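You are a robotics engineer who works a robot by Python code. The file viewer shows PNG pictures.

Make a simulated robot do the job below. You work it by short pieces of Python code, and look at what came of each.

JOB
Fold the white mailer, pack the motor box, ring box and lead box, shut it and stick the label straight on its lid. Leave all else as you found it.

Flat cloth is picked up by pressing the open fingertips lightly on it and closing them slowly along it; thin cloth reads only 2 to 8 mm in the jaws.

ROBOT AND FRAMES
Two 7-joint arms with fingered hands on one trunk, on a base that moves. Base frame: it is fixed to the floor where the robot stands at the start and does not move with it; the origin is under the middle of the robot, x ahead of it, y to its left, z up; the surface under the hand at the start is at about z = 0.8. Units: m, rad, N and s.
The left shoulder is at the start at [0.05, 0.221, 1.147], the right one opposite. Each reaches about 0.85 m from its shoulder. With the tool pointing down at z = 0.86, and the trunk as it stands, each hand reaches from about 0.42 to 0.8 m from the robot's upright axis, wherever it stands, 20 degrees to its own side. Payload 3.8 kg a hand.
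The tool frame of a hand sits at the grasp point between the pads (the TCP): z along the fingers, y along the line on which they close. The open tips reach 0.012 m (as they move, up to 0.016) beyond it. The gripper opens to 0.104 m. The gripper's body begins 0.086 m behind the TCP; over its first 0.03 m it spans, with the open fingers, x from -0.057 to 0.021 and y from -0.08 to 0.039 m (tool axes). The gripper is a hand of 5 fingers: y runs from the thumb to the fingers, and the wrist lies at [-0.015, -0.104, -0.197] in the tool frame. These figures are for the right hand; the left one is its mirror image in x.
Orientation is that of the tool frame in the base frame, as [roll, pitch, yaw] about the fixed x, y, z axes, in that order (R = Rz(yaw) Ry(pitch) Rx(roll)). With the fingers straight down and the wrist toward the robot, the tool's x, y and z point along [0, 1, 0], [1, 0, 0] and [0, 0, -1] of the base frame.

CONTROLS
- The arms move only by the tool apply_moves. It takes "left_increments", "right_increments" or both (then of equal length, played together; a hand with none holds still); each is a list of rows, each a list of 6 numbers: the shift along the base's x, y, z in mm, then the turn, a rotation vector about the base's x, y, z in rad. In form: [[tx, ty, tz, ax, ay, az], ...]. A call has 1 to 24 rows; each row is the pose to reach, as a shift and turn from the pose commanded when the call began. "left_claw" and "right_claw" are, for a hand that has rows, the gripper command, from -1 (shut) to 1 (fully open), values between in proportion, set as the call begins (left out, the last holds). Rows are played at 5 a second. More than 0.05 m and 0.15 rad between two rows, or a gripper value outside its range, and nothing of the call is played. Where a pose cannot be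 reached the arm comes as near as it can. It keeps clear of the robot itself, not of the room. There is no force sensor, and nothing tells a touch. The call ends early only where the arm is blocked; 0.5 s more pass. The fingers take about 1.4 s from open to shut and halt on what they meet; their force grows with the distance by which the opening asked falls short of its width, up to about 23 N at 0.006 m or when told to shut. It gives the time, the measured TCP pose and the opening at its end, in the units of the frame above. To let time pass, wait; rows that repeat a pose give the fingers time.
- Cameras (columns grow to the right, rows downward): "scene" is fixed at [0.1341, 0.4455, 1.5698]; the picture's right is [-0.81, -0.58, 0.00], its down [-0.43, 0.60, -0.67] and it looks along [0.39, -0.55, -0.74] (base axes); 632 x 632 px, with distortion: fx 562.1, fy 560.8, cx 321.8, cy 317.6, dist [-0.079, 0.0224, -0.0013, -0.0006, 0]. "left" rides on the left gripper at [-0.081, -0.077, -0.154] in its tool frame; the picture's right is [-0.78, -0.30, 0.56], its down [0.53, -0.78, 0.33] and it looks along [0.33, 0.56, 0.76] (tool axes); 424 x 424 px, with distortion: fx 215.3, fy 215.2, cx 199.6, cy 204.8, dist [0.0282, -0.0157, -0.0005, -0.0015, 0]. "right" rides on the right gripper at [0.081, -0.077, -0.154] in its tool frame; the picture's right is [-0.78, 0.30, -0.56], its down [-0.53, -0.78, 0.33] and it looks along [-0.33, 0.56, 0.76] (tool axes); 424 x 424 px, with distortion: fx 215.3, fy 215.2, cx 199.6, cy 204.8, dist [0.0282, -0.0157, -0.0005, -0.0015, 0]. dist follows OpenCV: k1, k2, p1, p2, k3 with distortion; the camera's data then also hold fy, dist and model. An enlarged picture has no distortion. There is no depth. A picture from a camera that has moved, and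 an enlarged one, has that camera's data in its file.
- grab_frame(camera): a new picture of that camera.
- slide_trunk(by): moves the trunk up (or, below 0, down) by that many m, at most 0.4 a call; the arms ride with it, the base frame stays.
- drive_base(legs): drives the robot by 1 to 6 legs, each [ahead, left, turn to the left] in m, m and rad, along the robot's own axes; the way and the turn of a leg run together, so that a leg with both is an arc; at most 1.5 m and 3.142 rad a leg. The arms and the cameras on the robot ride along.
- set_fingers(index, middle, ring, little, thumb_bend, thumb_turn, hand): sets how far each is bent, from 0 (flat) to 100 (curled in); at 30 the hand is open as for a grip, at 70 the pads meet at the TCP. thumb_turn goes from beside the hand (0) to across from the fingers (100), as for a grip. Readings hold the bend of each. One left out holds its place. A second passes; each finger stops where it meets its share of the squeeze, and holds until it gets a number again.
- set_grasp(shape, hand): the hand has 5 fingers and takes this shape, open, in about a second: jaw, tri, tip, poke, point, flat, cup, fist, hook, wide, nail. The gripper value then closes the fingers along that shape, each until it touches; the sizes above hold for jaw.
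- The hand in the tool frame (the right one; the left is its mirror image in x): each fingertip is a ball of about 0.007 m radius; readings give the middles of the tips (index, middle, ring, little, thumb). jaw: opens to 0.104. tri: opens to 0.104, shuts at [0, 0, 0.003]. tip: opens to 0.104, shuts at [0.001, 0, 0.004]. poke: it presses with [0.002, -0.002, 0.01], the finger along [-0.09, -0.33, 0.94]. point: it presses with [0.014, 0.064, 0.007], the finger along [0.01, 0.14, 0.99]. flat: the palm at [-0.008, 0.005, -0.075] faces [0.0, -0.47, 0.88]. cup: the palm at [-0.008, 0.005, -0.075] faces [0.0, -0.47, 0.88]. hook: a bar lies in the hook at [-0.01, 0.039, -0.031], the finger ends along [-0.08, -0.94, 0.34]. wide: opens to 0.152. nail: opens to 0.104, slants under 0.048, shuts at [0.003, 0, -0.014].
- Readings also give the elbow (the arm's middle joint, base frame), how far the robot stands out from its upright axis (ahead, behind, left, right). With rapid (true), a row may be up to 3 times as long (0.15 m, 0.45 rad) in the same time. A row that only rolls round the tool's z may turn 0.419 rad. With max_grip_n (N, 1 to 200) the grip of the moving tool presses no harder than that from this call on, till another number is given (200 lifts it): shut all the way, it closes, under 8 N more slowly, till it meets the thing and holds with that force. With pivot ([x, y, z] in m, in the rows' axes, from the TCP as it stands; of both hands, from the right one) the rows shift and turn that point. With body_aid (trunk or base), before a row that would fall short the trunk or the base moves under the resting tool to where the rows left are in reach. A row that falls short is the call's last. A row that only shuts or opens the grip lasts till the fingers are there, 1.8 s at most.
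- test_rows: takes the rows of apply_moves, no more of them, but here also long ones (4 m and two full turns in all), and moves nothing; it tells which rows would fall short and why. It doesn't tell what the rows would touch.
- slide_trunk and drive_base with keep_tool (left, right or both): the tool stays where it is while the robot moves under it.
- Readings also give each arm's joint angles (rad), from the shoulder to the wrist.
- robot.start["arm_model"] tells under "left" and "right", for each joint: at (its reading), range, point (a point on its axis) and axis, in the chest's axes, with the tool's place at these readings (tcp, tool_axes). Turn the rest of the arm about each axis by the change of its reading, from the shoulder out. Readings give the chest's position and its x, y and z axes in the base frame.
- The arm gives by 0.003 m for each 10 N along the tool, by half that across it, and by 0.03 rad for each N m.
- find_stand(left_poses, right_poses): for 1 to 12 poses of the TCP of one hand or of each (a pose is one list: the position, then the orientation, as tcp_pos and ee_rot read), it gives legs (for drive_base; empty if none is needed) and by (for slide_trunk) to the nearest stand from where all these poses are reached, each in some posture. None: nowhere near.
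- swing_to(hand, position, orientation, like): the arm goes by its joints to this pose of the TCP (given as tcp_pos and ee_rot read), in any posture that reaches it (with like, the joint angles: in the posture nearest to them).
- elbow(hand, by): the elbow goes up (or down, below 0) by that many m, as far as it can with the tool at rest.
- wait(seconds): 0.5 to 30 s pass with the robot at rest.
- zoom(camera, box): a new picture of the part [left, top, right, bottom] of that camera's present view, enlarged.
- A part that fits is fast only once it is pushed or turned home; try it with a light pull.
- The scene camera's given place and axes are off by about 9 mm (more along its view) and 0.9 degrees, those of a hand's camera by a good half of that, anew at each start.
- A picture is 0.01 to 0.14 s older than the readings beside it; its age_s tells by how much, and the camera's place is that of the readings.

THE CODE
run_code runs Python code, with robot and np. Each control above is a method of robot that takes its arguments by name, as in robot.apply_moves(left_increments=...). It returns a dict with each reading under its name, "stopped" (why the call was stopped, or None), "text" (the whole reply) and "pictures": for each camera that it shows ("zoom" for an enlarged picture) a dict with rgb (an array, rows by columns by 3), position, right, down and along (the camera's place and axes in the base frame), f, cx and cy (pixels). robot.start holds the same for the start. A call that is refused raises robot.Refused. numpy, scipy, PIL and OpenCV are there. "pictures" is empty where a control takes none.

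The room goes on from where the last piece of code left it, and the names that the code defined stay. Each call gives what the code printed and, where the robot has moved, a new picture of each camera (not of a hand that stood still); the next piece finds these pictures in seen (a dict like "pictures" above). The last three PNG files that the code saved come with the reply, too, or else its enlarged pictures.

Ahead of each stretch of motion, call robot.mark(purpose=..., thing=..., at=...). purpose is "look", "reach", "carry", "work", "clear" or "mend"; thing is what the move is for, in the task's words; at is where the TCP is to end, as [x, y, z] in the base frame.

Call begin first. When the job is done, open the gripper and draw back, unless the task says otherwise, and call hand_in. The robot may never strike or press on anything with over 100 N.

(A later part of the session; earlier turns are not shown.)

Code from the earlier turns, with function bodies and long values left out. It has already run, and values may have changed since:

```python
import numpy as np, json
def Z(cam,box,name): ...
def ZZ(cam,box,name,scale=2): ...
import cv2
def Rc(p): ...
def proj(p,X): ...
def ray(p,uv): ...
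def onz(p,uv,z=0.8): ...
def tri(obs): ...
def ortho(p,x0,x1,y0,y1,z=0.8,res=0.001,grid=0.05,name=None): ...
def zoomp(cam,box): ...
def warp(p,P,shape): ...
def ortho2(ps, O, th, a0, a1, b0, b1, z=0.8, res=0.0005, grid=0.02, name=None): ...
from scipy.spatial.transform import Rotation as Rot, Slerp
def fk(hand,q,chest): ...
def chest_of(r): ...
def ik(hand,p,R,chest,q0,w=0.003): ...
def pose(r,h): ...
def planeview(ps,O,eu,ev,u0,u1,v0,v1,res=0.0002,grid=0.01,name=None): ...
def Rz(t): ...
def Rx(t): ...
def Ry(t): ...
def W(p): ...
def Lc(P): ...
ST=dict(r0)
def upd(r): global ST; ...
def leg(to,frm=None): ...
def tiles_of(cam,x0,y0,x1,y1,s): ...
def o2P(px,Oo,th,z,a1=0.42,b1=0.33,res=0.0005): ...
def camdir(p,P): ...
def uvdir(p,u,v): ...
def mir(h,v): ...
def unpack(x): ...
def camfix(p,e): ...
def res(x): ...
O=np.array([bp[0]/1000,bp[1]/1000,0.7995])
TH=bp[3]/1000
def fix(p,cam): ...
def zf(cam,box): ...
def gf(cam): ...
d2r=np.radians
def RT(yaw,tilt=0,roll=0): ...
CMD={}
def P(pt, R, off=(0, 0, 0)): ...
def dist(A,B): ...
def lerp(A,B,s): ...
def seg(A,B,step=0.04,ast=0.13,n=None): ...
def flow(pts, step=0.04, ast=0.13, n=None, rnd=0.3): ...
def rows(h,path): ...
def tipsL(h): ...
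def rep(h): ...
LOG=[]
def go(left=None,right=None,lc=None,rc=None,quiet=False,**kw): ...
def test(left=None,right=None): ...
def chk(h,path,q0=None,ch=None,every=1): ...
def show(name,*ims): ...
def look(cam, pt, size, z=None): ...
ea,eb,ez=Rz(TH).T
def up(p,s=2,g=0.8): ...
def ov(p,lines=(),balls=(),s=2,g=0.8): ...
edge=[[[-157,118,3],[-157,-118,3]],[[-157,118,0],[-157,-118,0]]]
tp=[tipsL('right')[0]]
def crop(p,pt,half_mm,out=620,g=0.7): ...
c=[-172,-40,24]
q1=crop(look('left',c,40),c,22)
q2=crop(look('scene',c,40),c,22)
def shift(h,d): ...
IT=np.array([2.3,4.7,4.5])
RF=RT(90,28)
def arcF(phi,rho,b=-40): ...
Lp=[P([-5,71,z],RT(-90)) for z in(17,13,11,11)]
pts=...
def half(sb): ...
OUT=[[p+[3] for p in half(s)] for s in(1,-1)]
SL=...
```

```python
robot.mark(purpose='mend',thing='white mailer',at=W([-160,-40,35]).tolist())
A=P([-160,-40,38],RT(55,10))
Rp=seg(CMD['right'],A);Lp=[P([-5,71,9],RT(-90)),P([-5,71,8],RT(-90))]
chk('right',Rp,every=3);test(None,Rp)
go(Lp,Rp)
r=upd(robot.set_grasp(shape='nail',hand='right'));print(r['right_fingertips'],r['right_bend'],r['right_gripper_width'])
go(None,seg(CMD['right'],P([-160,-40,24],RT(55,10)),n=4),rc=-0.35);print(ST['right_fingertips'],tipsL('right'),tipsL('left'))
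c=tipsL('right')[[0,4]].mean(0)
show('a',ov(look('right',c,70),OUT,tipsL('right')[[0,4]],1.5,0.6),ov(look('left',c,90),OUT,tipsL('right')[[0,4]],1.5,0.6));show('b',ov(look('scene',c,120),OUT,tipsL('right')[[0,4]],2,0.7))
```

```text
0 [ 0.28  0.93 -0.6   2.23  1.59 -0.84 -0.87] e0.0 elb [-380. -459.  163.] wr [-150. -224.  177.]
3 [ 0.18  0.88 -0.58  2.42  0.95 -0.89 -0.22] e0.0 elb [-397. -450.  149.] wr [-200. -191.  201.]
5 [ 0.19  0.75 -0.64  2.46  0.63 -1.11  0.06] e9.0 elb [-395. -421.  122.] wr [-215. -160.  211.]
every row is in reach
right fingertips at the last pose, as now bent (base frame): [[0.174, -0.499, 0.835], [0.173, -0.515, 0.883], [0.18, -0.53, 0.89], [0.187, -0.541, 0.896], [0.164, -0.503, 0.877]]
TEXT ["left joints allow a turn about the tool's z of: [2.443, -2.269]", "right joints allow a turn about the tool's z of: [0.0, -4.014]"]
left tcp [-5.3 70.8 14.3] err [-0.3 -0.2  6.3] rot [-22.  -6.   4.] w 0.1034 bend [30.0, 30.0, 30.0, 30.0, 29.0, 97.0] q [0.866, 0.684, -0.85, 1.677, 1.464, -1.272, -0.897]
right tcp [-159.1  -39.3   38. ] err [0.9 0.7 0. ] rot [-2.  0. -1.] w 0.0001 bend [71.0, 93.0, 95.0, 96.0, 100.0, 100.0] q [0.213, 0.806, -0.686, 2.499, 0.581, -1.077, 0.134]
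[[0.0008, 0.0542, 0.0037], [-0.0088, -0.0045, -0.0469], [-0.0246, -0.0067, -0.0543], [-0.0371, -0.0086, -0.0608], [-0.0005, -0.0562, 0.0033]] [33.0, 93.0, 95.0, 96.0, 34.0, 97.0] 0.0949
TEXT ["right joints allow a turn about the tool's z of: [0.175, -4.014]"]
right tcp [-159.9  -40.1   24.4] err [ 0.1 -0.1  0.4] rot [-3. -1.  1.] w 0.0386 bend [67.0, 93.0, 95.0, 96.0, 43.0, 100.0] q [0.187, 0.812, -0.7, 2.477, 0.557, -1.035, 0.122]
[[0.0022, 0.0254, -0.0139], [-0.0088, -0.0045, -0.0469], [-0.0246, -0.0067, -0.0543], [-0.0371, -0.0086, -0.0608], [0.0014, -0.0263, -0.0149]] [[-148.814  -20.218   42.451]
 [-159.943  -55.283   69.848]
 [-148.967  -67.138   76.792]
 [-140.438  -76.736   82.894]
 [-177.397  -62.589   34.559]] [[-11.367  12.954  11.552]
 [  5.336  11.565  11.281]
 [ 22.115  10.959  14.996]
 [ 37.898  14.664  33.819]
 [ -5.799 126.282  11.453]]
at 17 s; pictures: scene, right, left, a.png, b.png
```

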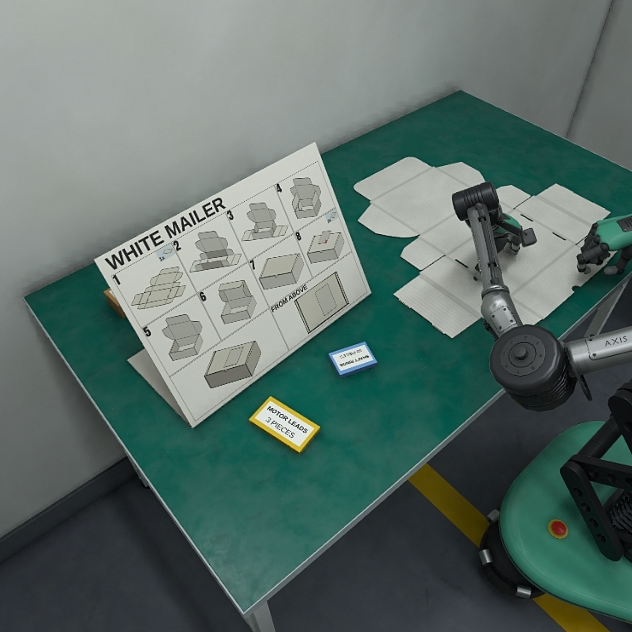

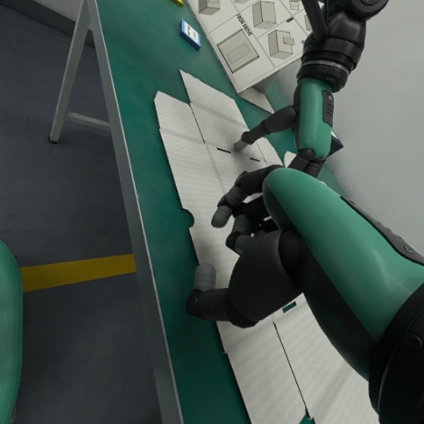

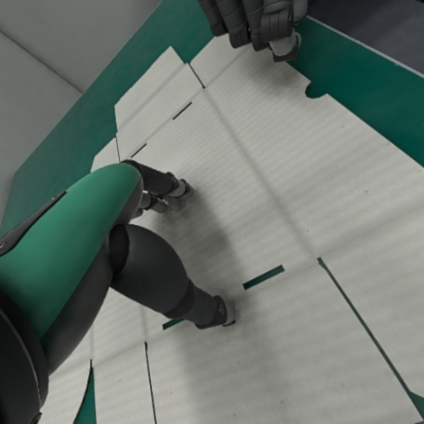

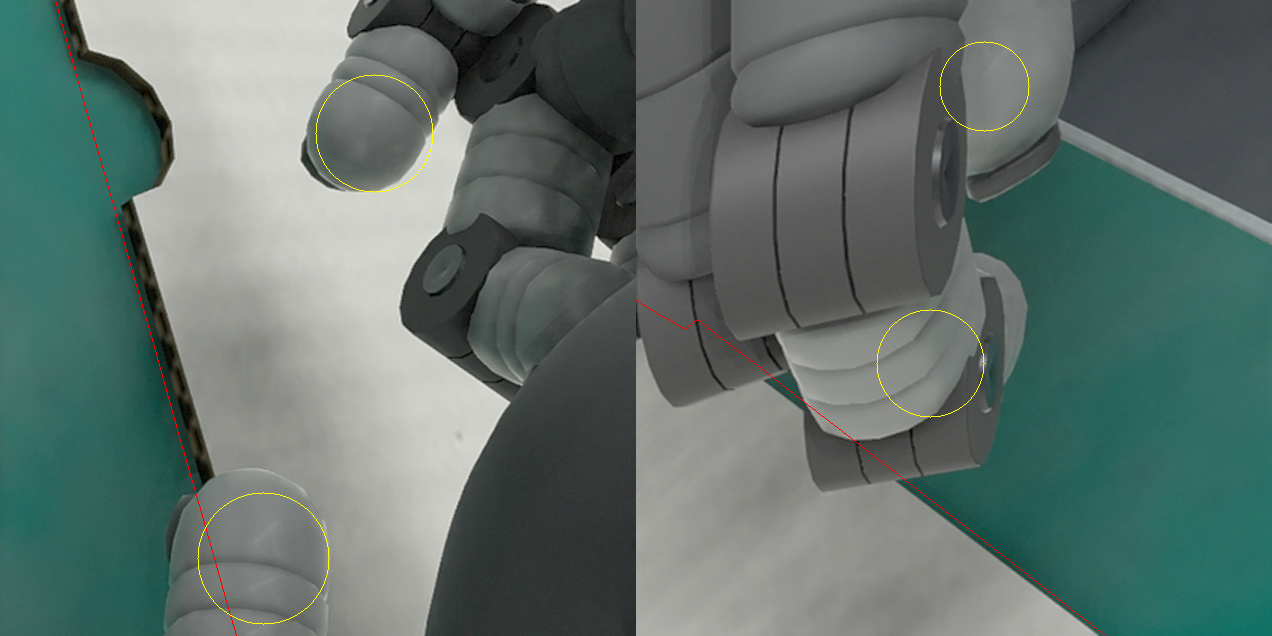

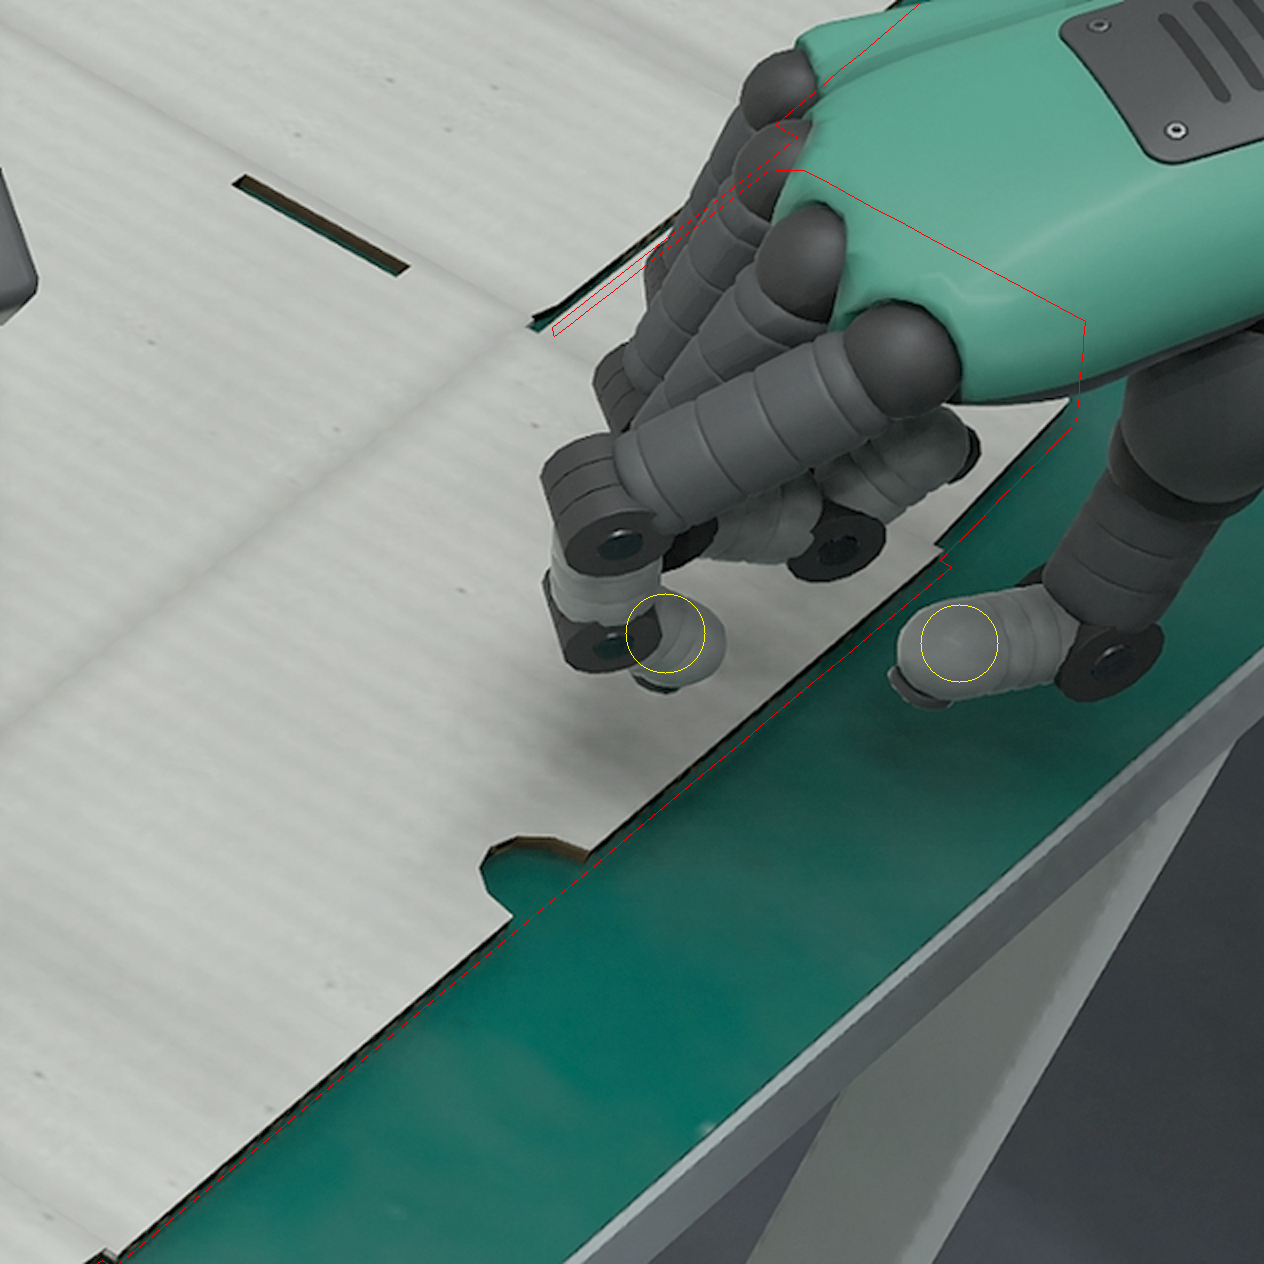

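```python
c=tipsL('right')[4]+[-3,-4,-2]
q1=crop(look('left',c,40),c,22,420);q2=crop(look('scene',c,40),c,26,620);q3=crop(look('right',c,60),c,26,620)
q1=crop(look('left',c,40),c,26,620)
show('a',ov(q2,[],[tipsL('right')[4]],1,0.6),ov(q3,[],[tipsL('right')[4]],1,0.6));show('b',ov(q1,[],[tipsL('right')[4]],1,0.6))
```

```text
at 20 s; pictures: a.png, b.png
```

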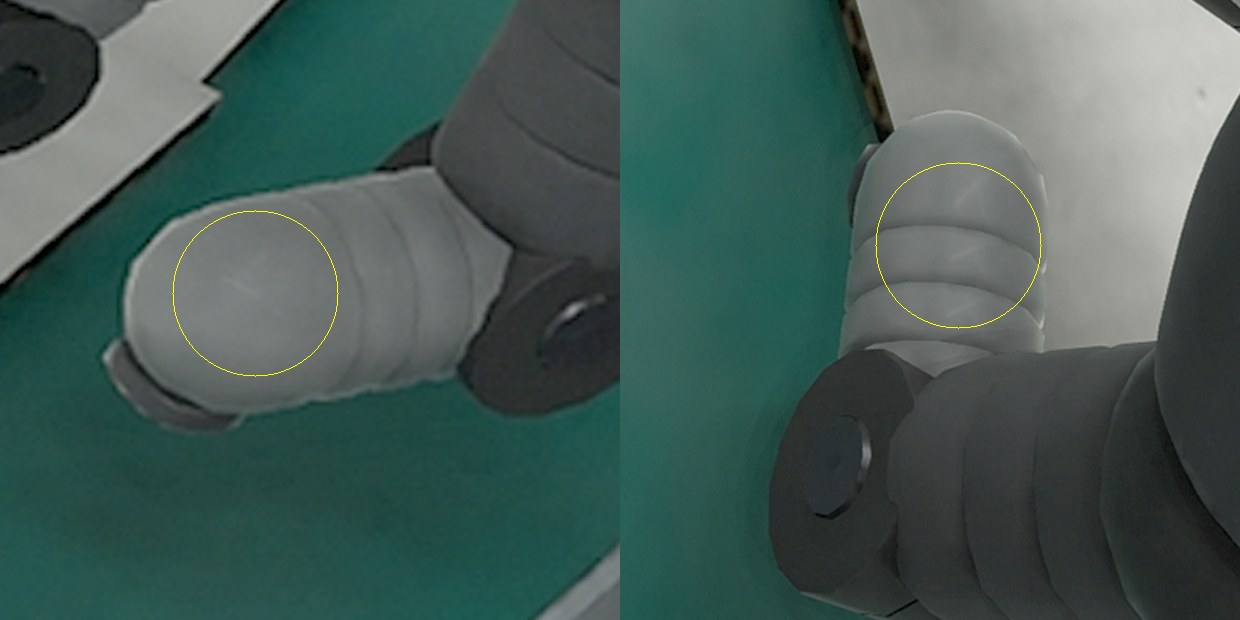

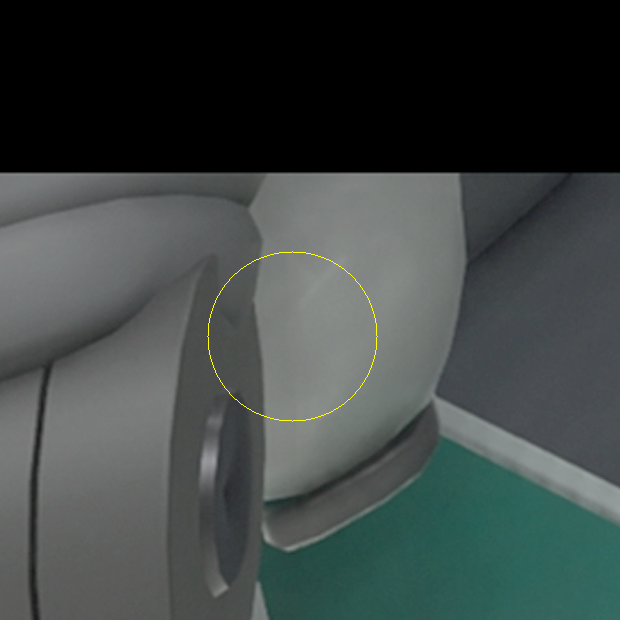

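```python
t,R=pose(ST,'right')
def inT(X,h='right'):
    t,R=pose(ST,h);return ((X-t)@R*1000).round(1)
for n,o in(('ball',[(q2,(232,308)),(q3,(331,208))]),('nail',[(q2,(142,398)),(q1,(362,492))]),('nailcorner',[(q2,(200,425)),(q1,(435,440))]),('nailcorner2',[(q2,(200,425)),(q3,(245,150))]),('ip',[(q2,(585,335)),(q3,(218,465))])):
    X,e=tri(o);print(n,Lc(X).round(1),inT(X),np.round(np.array(e)*1000,1))
r=upd(robot.wait(seconds=0.5)) if False else None
```

```text
ball [-177.2  -59.7   34.7] [  2.9 -23.8 -14.6] [0. 0.]
nail [-175.9  -54.3   28.6] [  4.9 -19.8  -7.8] [0.5 0.5]
nailcorner [-180.3  -54.7   28.3] [  8.3 -22.6  -7.9] [0.1 0.1]
nailcorner2 [-180.4  -53.1   29.7] [  9.3 -21.1  -9.1] [0.4 0.4]
ip [-195.9  -75.    36.3] [  9.5 -46.5 -20.2] [0.2 0.2]
at 20 s; pictures: none, as the robot has not moved
```

```python
def slots(cam='scene',rng=25,verbose=True):
    out=[]
    for sa in(1,-1):
        for sb in(1,-1):
            c=np.array([41.9*sa,114.36*sb,2.9])
            try: p=look(cam,c,2.4*rng+50)
            except Exception as e: continue
            res=0.2;aa=np.arange(-rng-20,rng+20,res);bb=np.arange(-rng,rng,res);B,A=np.meshgrid(bb,aa)
            X=O+(np.stack([A.ravel(),B.ravel(),0*A.ravel()],1)+c)/1000@Rz(TH).T
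            im,m=warp(p,X,A.shape);g=im[...,0].astype(float);thr=0.55*np.percentile(g[m],80) if m.any() else 0
            n,lab,st,cen=cv2.connectedComponentsWithStats(((g<thr)&m).astype(np.uint8))
            for i in range(1,n):
                ar=st[i,4]*res*res
                if 115<ar<200 and 30<st[i,3]*res<36 and st[i,2]*res<10:
                    out.append((c[:2],c[:2]+[aa[0]+cen[i,1]*res,bb[0]+cen[i,0]*res]))
    if verbose: print([(a.round(0).tolist(),(b-a).round(1).tolist()) for a,b in out])
    return out
def refit(pairs):
    global O,TH,ea,eb
    A=np.array([p[0] for p in pairs]);B=np.array([p[1] for p in pairs]);a=A-A.mean(0);b=B-B.mean(0)
    t=np.arctan2((a[:,0]*b[:,1]-a[:,1]*b[:,0]).sum(),(a*b).sum());d=B.mean(0)-Rz(t)[:2,:2]@A.mean(0)
    O=W([d[0],d[1],0]);TH+=t;ea,eb,_=Rz(TH).T;print('moved',d.round(1),np.degrees(t).round(2),'O',O,np.degrees(TH))
refit(slots())
NT=np.array([3.5,-22.5,-6.2])   # bottom of the thumb nail
Rn=RT(48,5)
def arcN(phi,rho,b=-70): return [-78.5-rho*np.cos(d2r(phi)),b,1.5+rho*np.sin(d2r(phi))]
pts=[[-168,-70,10],[-166,-70,0],[-152,-70,0],arcN(30,74),arcN(60,74),arcN(90,70),arcN(120,66)]
path=[P(x,Rn,NT) for x in pts];chk('right',path);test(None,path)
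```

```text
[([42.0, 114.0], [0.8, -0.4]), ([42.0, -114.0], [2.8, -0.4]), ([-42.0, -114.0], [2.9, -1.1])]
moved [ 1.8 -0.8] 0.5 O [ 0.342 -0.497  0.799] -11.769786300089555
0 [ 0.19  0.78 -0.7   2.43  0.49 -1.13  0.2 ] e0.0 elb [-401. -422.  127.] wr [-220. -155.  193.]
1 [ 0.18  0.77 -0.7   2.4   0.48 -1.1   0.19] e0.0 elb [-404. -421.  126.] wr [-218. -155.  183.]
2 [ 0.22  0.76 -0.7   2.36  0.52 -1.1   0.17] e0.0 elb [-395. -417.  124.] wr [-204. -155.  183.]
3 [ 0.31  0.74 -0.66  2.41  0.6  -1.21  0.19] e0.0 elb [-374. -414.  126.] wr [-195. -155.  222.]
4 [ 0.43  0.69 -0.64  2.36  0.69 -1.29  0.17] e0.0 elb [-346. -404.  127.] wr [-167. -155.  249.]
5 [ 0.52  0.64 -0.63  2.24  0.75 -1.3   0.11] e0.0 elb [-322. -391.  128.] wr [-130. -155.  255.]
6 [ 0.57  0.59 -0.65  2.1   0.77 -1.26  0.05] e0.0 elb [-309. -380.  128.] wr [ -97. -155.  242.]
every row is in reach
right fingertips at the last pose, as now bent (base frame): [[0.321, -0.53, 0.87], [0.302, -0.557, 0.9], [0.309, -0.572, 0.908], [0.314, -0.582, 0.915], [0.282, -0.56, 0.867]]
at 24 s; pictures: scene, 148_zoom.png, 150_zoom.png, 152_zoom.png
```

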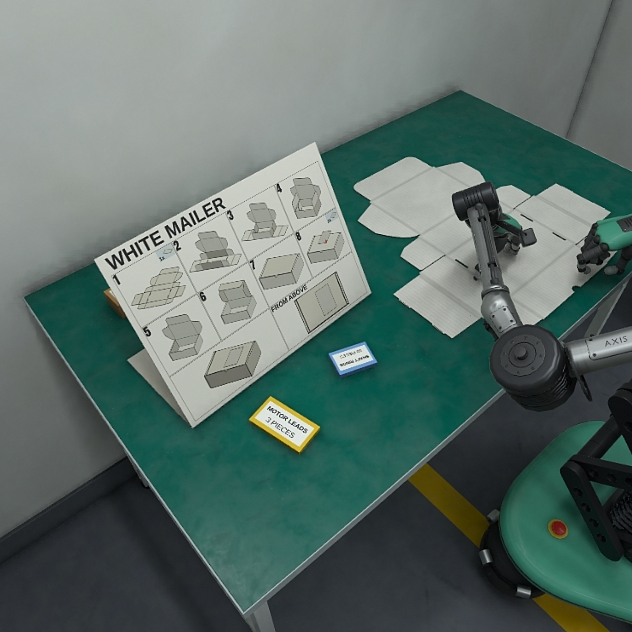

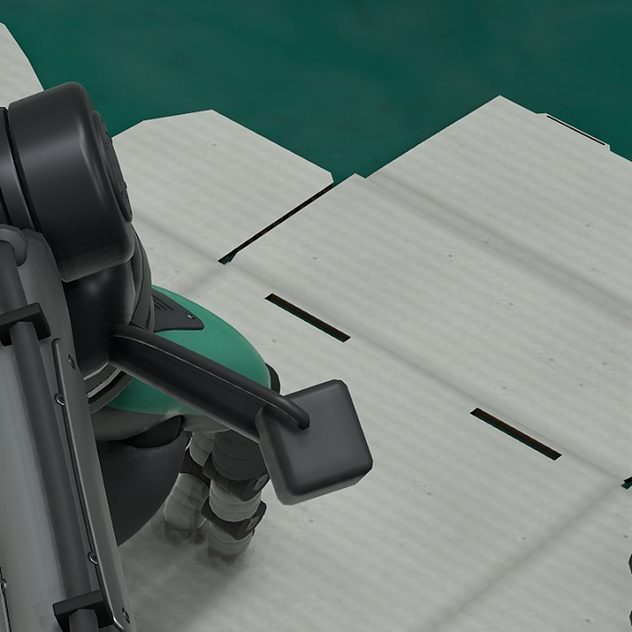

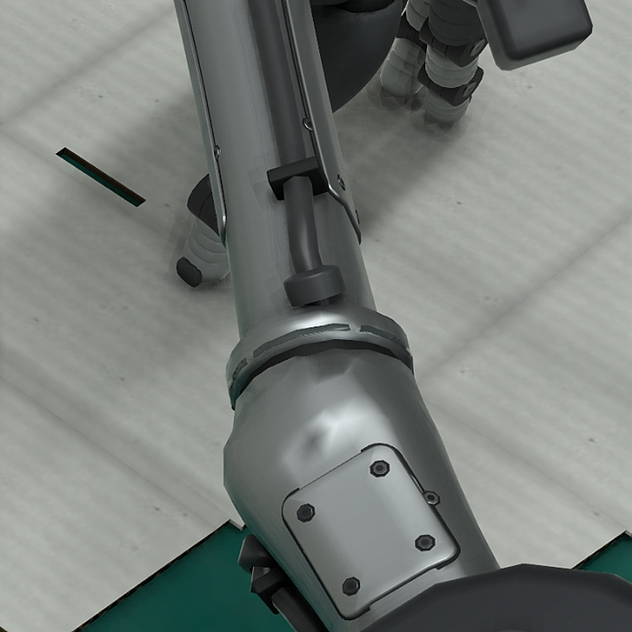

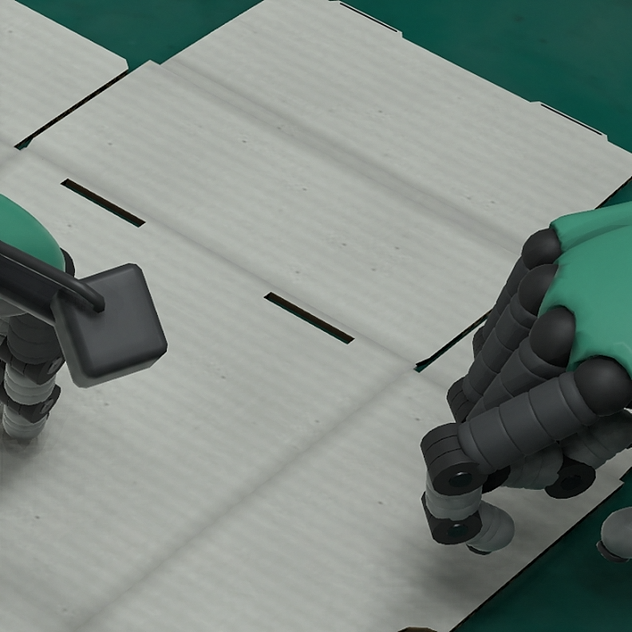

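```python
robot.mark(purpose='work',thing='white mailer',at=W([-140,-55,0]).tolist())
Rn=RT(46,6)
pts=[[-171,-66,14],[-169,-70,5],[-168,-70,0.5],[-166,-70,-1],[-162,-70,-1],[-158,-70,-1],[-155,-70,-1],[-153,-70,-1]]
path=[P(x,Rn,NT) for x in pts];path[0]=lerp(CMD['right'],path[1],0.55)
go(None,path);print(ST['right_fingertips'][4],tipsL('right')[[0,4]])
c=tipsL('right')[4]+[4,0,-4]
show('a',ov(crop(look('scene',c,60),c,30),OUT,[tipsL('right')[4]],1,0.6),ov(crop(look('right',c,70),c,30),OUT,[tipsL('right')[4]],1,0.6))
```

```text
TEXT ["right joints allow a turn about the tool's z of: [1.571, -4.014]"]
right tcp [-138.3  -54.5   -3.2] err [-3.8  1.4  1.6] rot [-0.  4.  3.] w 0.0335 bend [69.0, 93.0, 95.0, 96.0, 48.0, 100.0] q [0.188, 0.757, -0.689, 2.384, 0.475, -1.094, 0.206]
[0.0027, -0.026, -0.0153] [[-124.34   -37.241   12.53 ]
 [-159.236  -72.41     9.392]]
at 26 s; pictures: scene, right, left, a.png
```

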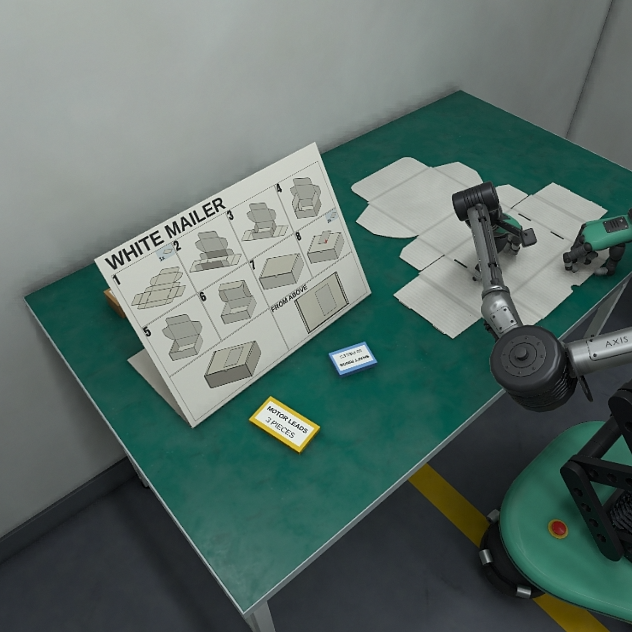

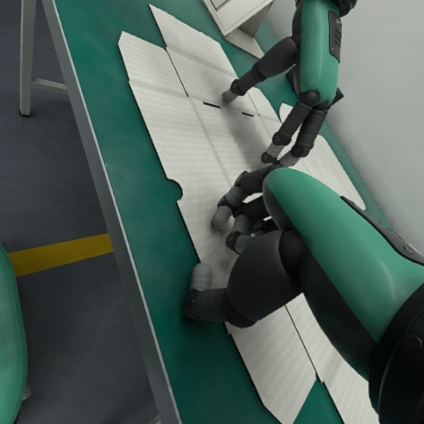

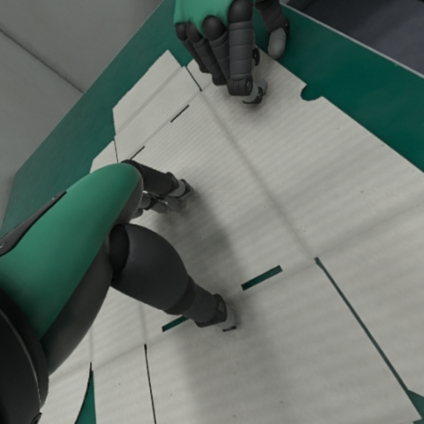

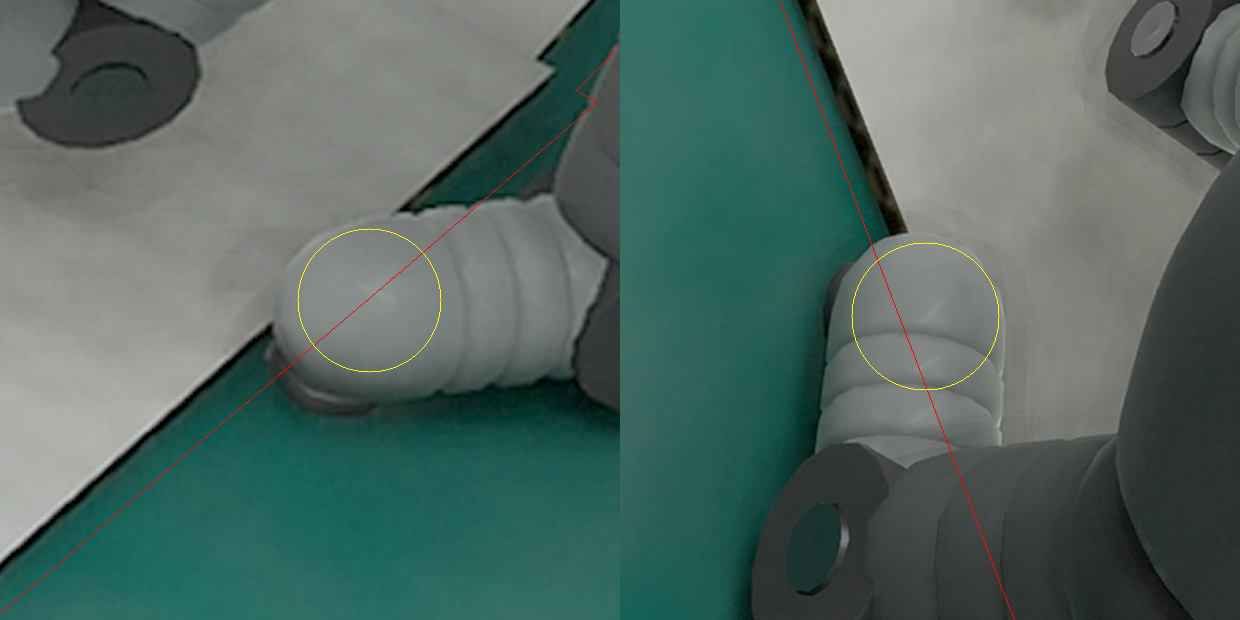

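```python
def arcN(phi,rho,b=-70,h=-74.5): return [h-rho*np.cos(d2r(phi)),b,1.5+rho*np.sin(d2r(phi))]
path=[P(arcN(f,77.6),Rn,NT) for f in(-0.5,1,3,5.5,9,13,18)]
go(None,path);print(ST['right_fingertips'][4],tipsL('right')[[0,4]])
c=tipsL('right')[4]+[4,0,-4]
show('a',ov(crop(look('scene',c,90),c,45),OUT,[tipsL('right')[4]],1,0.6),ov(crop(look('right',c,90),c,45),OUT,[tipsL('right')[4]],1,0.6))
```

```text
TEXT ["right joints allow a turn about the tool's z of: [1.745, -3.84]"]
right tcp [-131.8  -55.    21.9] err [-2.   0.9  0.2] rot [-1.  4.  4.] w 0.0336 bend [69.0, 93.0, 95.0, 96.0, 50.0, 100.0] q [0.244, 0.749, -0.665, 2.416, 0.529, -1.166, 0.215]
[0.0006, -0.0249, -0.0157] [[-117.834  -37.693   37.628]
 [-150.446  -73.592   34.995]]
at 28 s; pictures: scene, right, a.png
```

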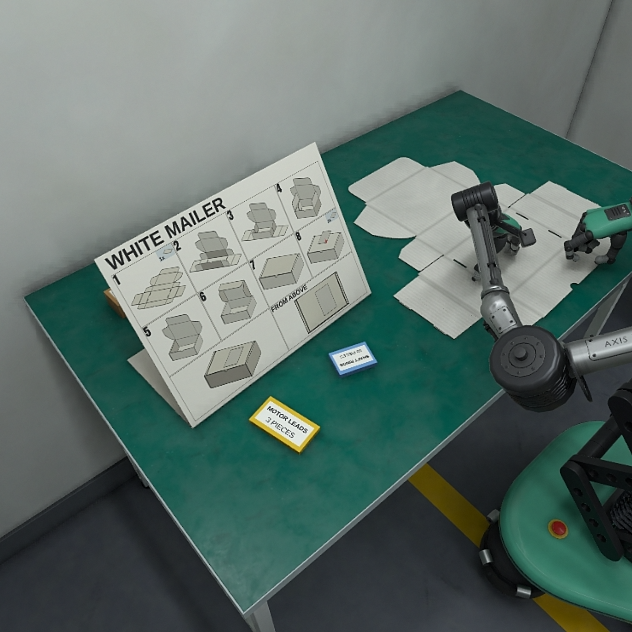

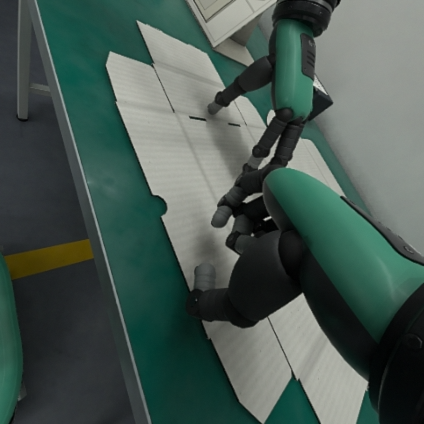

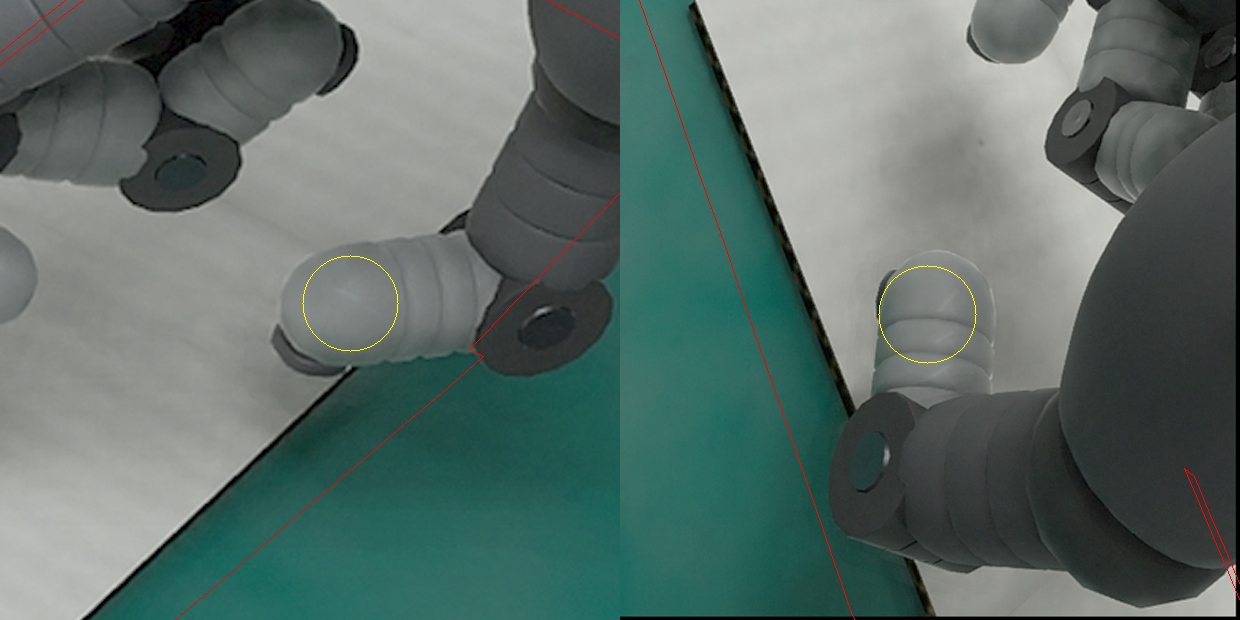

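```python
rep('left');print(tipsL('left'));s=slots()
show('a',ov(look('right',[0,50,10],170),SL,tipsL('left')[[0,1,2,4]],2,0.7));show('b',ov(look('left',[0,15,10],90),SL,tipsL('left')[[0,1,2,4]],2,0.7))
for c,st in LOG: print(Lc(st['left_tcp_pos']).round(1),Lc(c['left'][0]).round(1),(Rot.from_matrix(pose(st,'left')[1]@c['left'][1].T).as_rotvec()@Rz(TH)*1000).round(0), Lc(st['chest position']).round(1),st['robot x, y, heading'])
```

```text
left tcp [-5.8 72.4 14.3] err [0.4 0.6 6.3] rot [-23.  -9.   5.] w 0.0966 bend [30.0, 30.0, 30.0, 30.0, 35.0, 97.0] q [0.864, 0.686, -0.848, 1.677, 1.466, -1.271, -0.897]
[[-12.107  14.668  11.75 ]
 [  5.492  13.699  11.628]
 [ 21.355  12.521  15.298]
 [ 37.099  16.189  34.161]
 [ -5.395 130.783  12.183]]
[([42.0, 114.0], [2.5, 2.5]), ([42.0, -114.0], [10.8, 2.5]), ([-42.0, -114.0], [10.9, -0.4])]
[-5.2 73.2 23.1] [-6.2 70.8 25. ] [0. 1. 1.] [-469.6   -8.9  351.8] [-0.1292, -0.4069, -0.22]
[-7.  72.5 13.1] [-6.2 71.8 11. ] [-15.  -3.   4.] [-470.1   -9.   351.8] [-0.1292, -0.4069, -0.22]
[-6.5 71.7 14.3] [-6.2 71.8  8. ] [-22.  -6.   4.] [-470.4   -9.2  352.6] [-0.1292, -0.4069, -0.22]
[-6.6 71.5 14.2] [-6.2 71.8  8. ] [-21.  -6.   1.] [-470.4   -9.2  352.6] [-0.1292, -0.4069, -0.22]
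[-6.8 71.8 14.6] [-6.2 71.8  8. ] [-23.  -9.   4.] [-471.3   -8.1  352.2] [-0.1293, -0.4069, -0.22]
[-5.8 72.4 14.3] [-6.2 71.8  8. ] [-23.  -9.   5.] [-471.4   -6.9  351.9] [-0.1292, -0.4069, -0.22]
at 30 s; pictures: a.png, b.png
```

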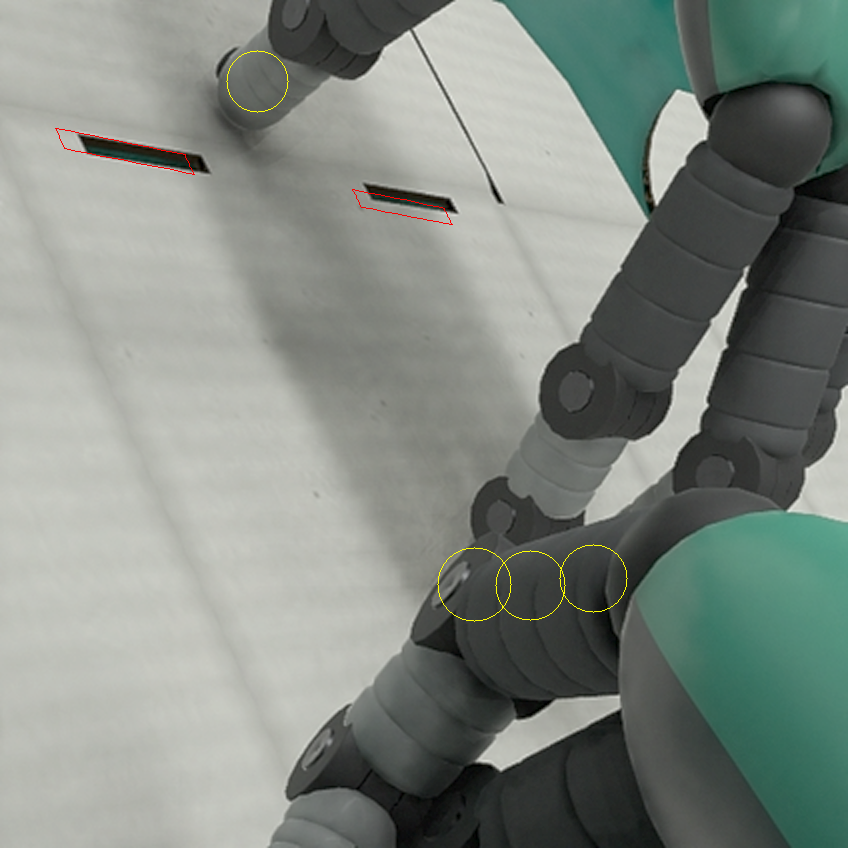

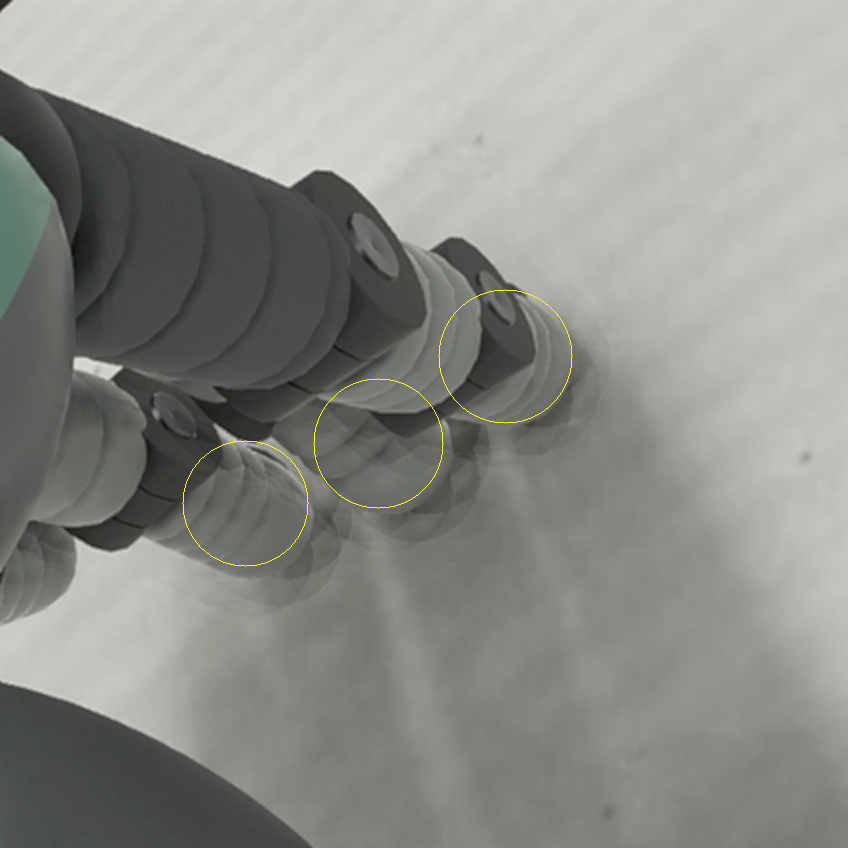

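```python
refit(s)
qf=np.array(LOG[0][1]['left_joint angles']);ch=chest_of(LOG[0][1])
pf,Rf,_=fk('left',qf,ch)
qc,_=ik('left',pf+(CMD['left'][0]-LOG[0][0]['left'][0]),Rf,ch,qf)
qa=np.mean([l[1]['left_joint angles'] for l in LOG[2:]],0);print('dq',(qa-qc)*1000)
def jac(h,q,ch,off=(0,0,0)):
    p,R,_=fk(h,q,ch);x=p+R@np.array(off)/1000;J=[]
    for i in range(7):
        d=np.array(q,float);d[i]+=1e-5;p2,R2,_=fk(h,d,ch)
        J.append(np.r_[(p2+R2@np.array(off)/1000-x)@Rz(TH),Rot.from_matrix(R2@R.T).as_rotvec()@Rz(TH)]/1e-5)
    return np.array(J).T
J=jac('left',qa,ch,(0,-60,10));print(J[:3])
```

```text
moved [6.7 1. ] 2.07 O [ 0.349 -0.497  0.799] -9.694900652394235
dq [-6.819  7.343 15.162 16.28  12.02   6.833  1.28 ]
[[ 0.344  0.076  0.265 -0.119 -0.147  0.145 -0.09 ]
 [-0.016  0.535  0.058 -0.248 -0.146 -0.142 -0.008]
 [ 0.424 -0.057  0.307  0.198  0.046  0.022  0.009]]
at 30 s; pictures: none, as the robot has not moved
```

```python
robot.mark(purpose='mend',thing='white mailer',at=W([45,15,6]).tolist())
shift('right',[-1.2,0.8,0])
RL=RT(-90,-2.5);Rn=RT(46,6)
Lp=flow([CMD['left'],P([5,60,28],RL),P([42,18,28],RL),P([45,15,16],RL)],step=0.03,n=5)+[P([45,15,z],RL) for z in(10,5.5)]
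Rp=flow([CMD['right'],P([-169,-50,16],Rn,NT),P([-168,-48,4],Rn,NT)],n=6)+[P([-167,-48,0.3],Rn,NT)]
go(Lp,Rp);print(tipsL('left').round(1),tipsL('right')[[0,4]]);s=slots()
show('a',ov(look('left',[45,-44,10],90),SL,tipsL('left')[[0,1,2,4]],1.5,0.7),ov(look('right',[-160,-48,5],70),OUT,tipsL('right')[[4]],1.5,0.7))
```

```text
TEXT ["left joints allow a turn about the tool's z of: [1.222, -2.443]", "right joints allow a turn about the tool's z of: [1.571, -4.014]"]
left tcp [43.7 15.5 15.9] err [-1.3  0.5 10.4] rot [-37. -11.  -2.] w 0.1043 bend [30.0, 29.0, 30.0, 30.0, 30.0, 97.0] q [1.014, 0.438, -0.911, 1.389, 1.37, -1.283, -0.88]
right tcp [-148.3  -32.5   -2.4] err [0.2 1.4 1.1] rot [-3.  0. -0.] w 0.0336 bend [69.0, 93.0, 95.0, 96.0, 50.0, 100.0] q [0.223, 0.712, -0.733, 2.363, 0.463, -1.114, 0.187]
[[ 37.6 -42.1  11.7]
 [ 54.4 -43.3  11.2]
 [ 71.  -44.3  15.2]
 [ 86.7 -41.1  34.2]
 [ 43.8  75.9  14.9]] [[-134.348  -15.244   13.343]
 [-167.102  -51.011   10.666]]
[([42.0, 114.0], [0.9, -0.9]), ([-42.0, -114.0], [1.0, -1.0])]
at 33 s; pictures: scene, right, left, a.png
```

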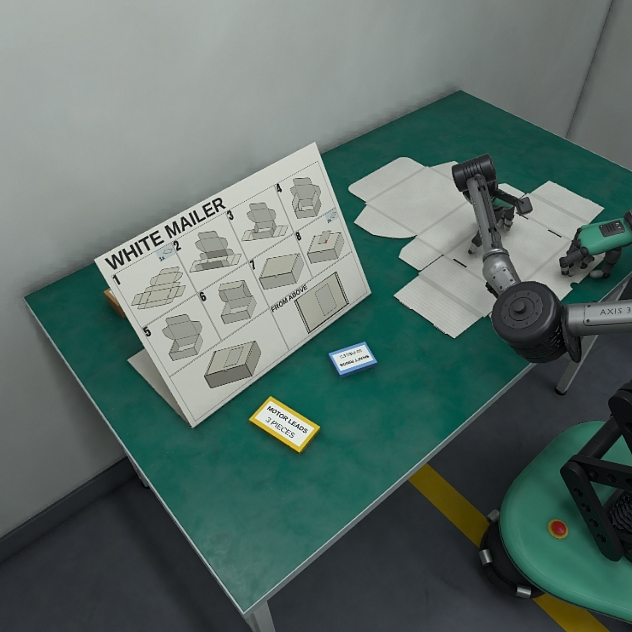

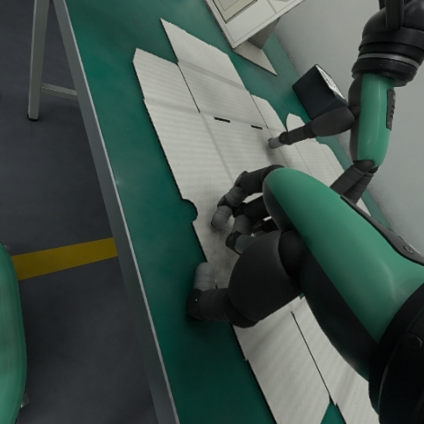

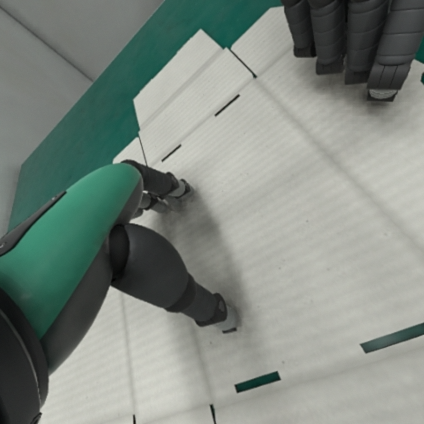

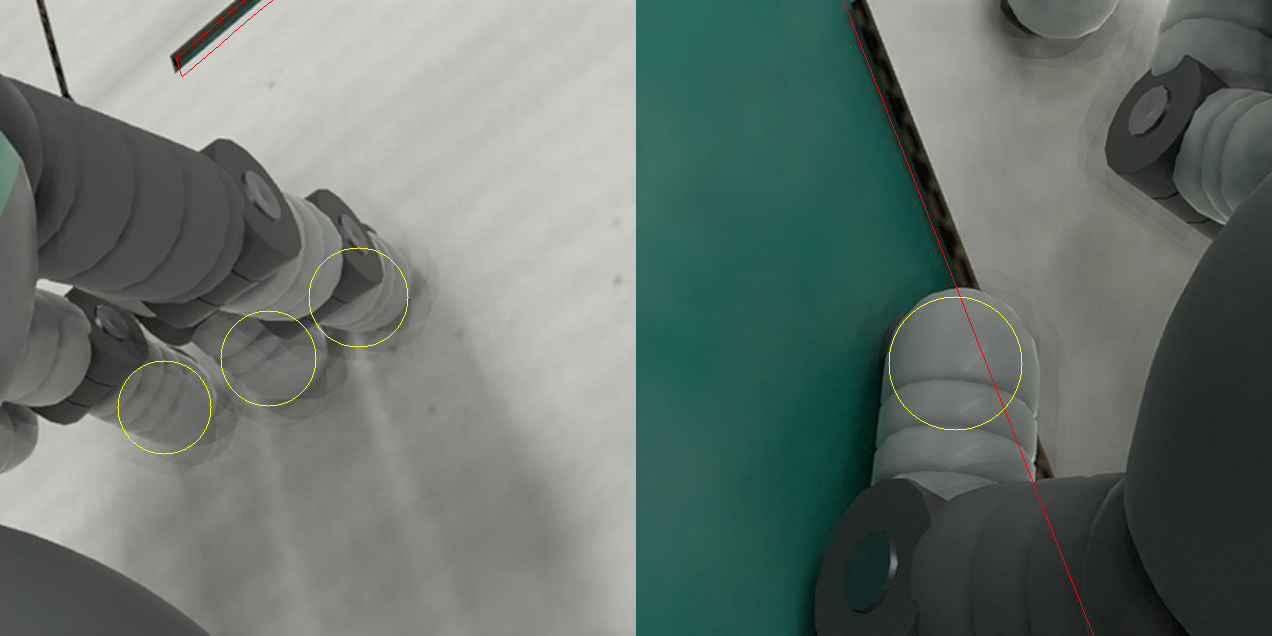

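```python
refit(s)
robot.mark(purpose='work',thing='white mailer',at=W([-130,-32,22]).tolist())
def arcN(phi,rho,b=-47,h=-78.5): return [h-rho*np.cos(d2r(phi)),b,1.5+rho*np.sin(d2r(phi))]
pts=[[-164,-47,-0.8],[-160,-47,-1],[-157,-47,-1],[-154.5,-47,-0.8]]
go(None,[P(x,Rn,NT) for x in pts]);rep('left');print(tipsL('right')[[0,4]]);s=slots()
c=tipsL('right')[4]+[4,0,-4]
show('a',ov(crop(look('scene',c,60),c,30),OUT,[tipsL('right')[4]],1,0.6),ov(crop(look('right',c,70),c,30),OUT,[tipsL('right')[4]],1,0.6))
go(None,[P(arcN(f,75.8),Rn,NT) for f in(-0.5,1,3,5.5,9,13,18)]);rep('left');print(tipsL('right')[[0,4]]);s=slots()
c=tipsL('right')[4]+[4,0,-4]
show('b',ov(crop(look('scene',c,90),c,45),OUT,[tipsL('right')[4]],1,0.6),ov(crop(look('right',c,90),c,45),OUT,[tipsL('right')[4]],1,0.6))
```

```text
moved [ 1.  -0.9] 0.02 O [ 0.35  -0.498  0.799] -9.679712844761402
TEXT ["right joints allow a turn about the tool's z of: [1.745, -3.84]"]
right tcp [-138.8  -32.6   -3.2] err [-2.8  0.3  1.4] rot [-2.  4. -0.] w 0.0338 bend [69.0, 93.0, 95.0, 96.0, 48.0, 100.0] q [0.255, 0.695, -0.731, 2.334, 0.489, -1.119, 0.175]
left tcp [43.3 14.8 14.2] err [-0.8 -1.1  8.7] rot [-35. -13.   1.] w 0.1043 bend [30.0, 27.0, 30.0, 30.0, 30.0, 97.0] q [1.014, 0.435, -0.913, 1.382, 1.367, -1.278, -0.88]
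[[-124.728  -15.352   12.506]
 [-160.328  -48.843    8.286]]
[([42.0, 114.0], [3.6, -1.4]), ([-42.0, -114.0], [3.4, -1.4])]
TEXT ["right joints allow a turn about the tool's z of: [1.745, -3.84]"]
right tcp [-131.2  -35.    21. ] err [ 0.9 -2.1 -0.1] rot [-2.  0. -1.] w 0.033 bend [69.0, 93.0, 95.0, 96.0, 50.0, 100.0] q [0.304, 0.684, -0.709, 2.361, 0.534, -1.185, 0.183]
left tcp [44.3 12.5 14.4] err [ 0.2 -3.5  8.9] rot [-41. -14.   5.] w 0.1036 bend [30.0, 31.0, 30.0, 30.0, 30.0, 97.0] q [1.014, 0.435, -0.911, 1.386, 1.367, -1.274, -0.874]
[[-117.157  -17.821   36.767]
 [-150.486  -51.791   33.226]]
[([42.0, 114.0], [5.2, -0.5]), ([-42.0, -114.0], [7.4, -1.4])]
at 37 s; pictures: scene, right, left, a.png, b.png
```

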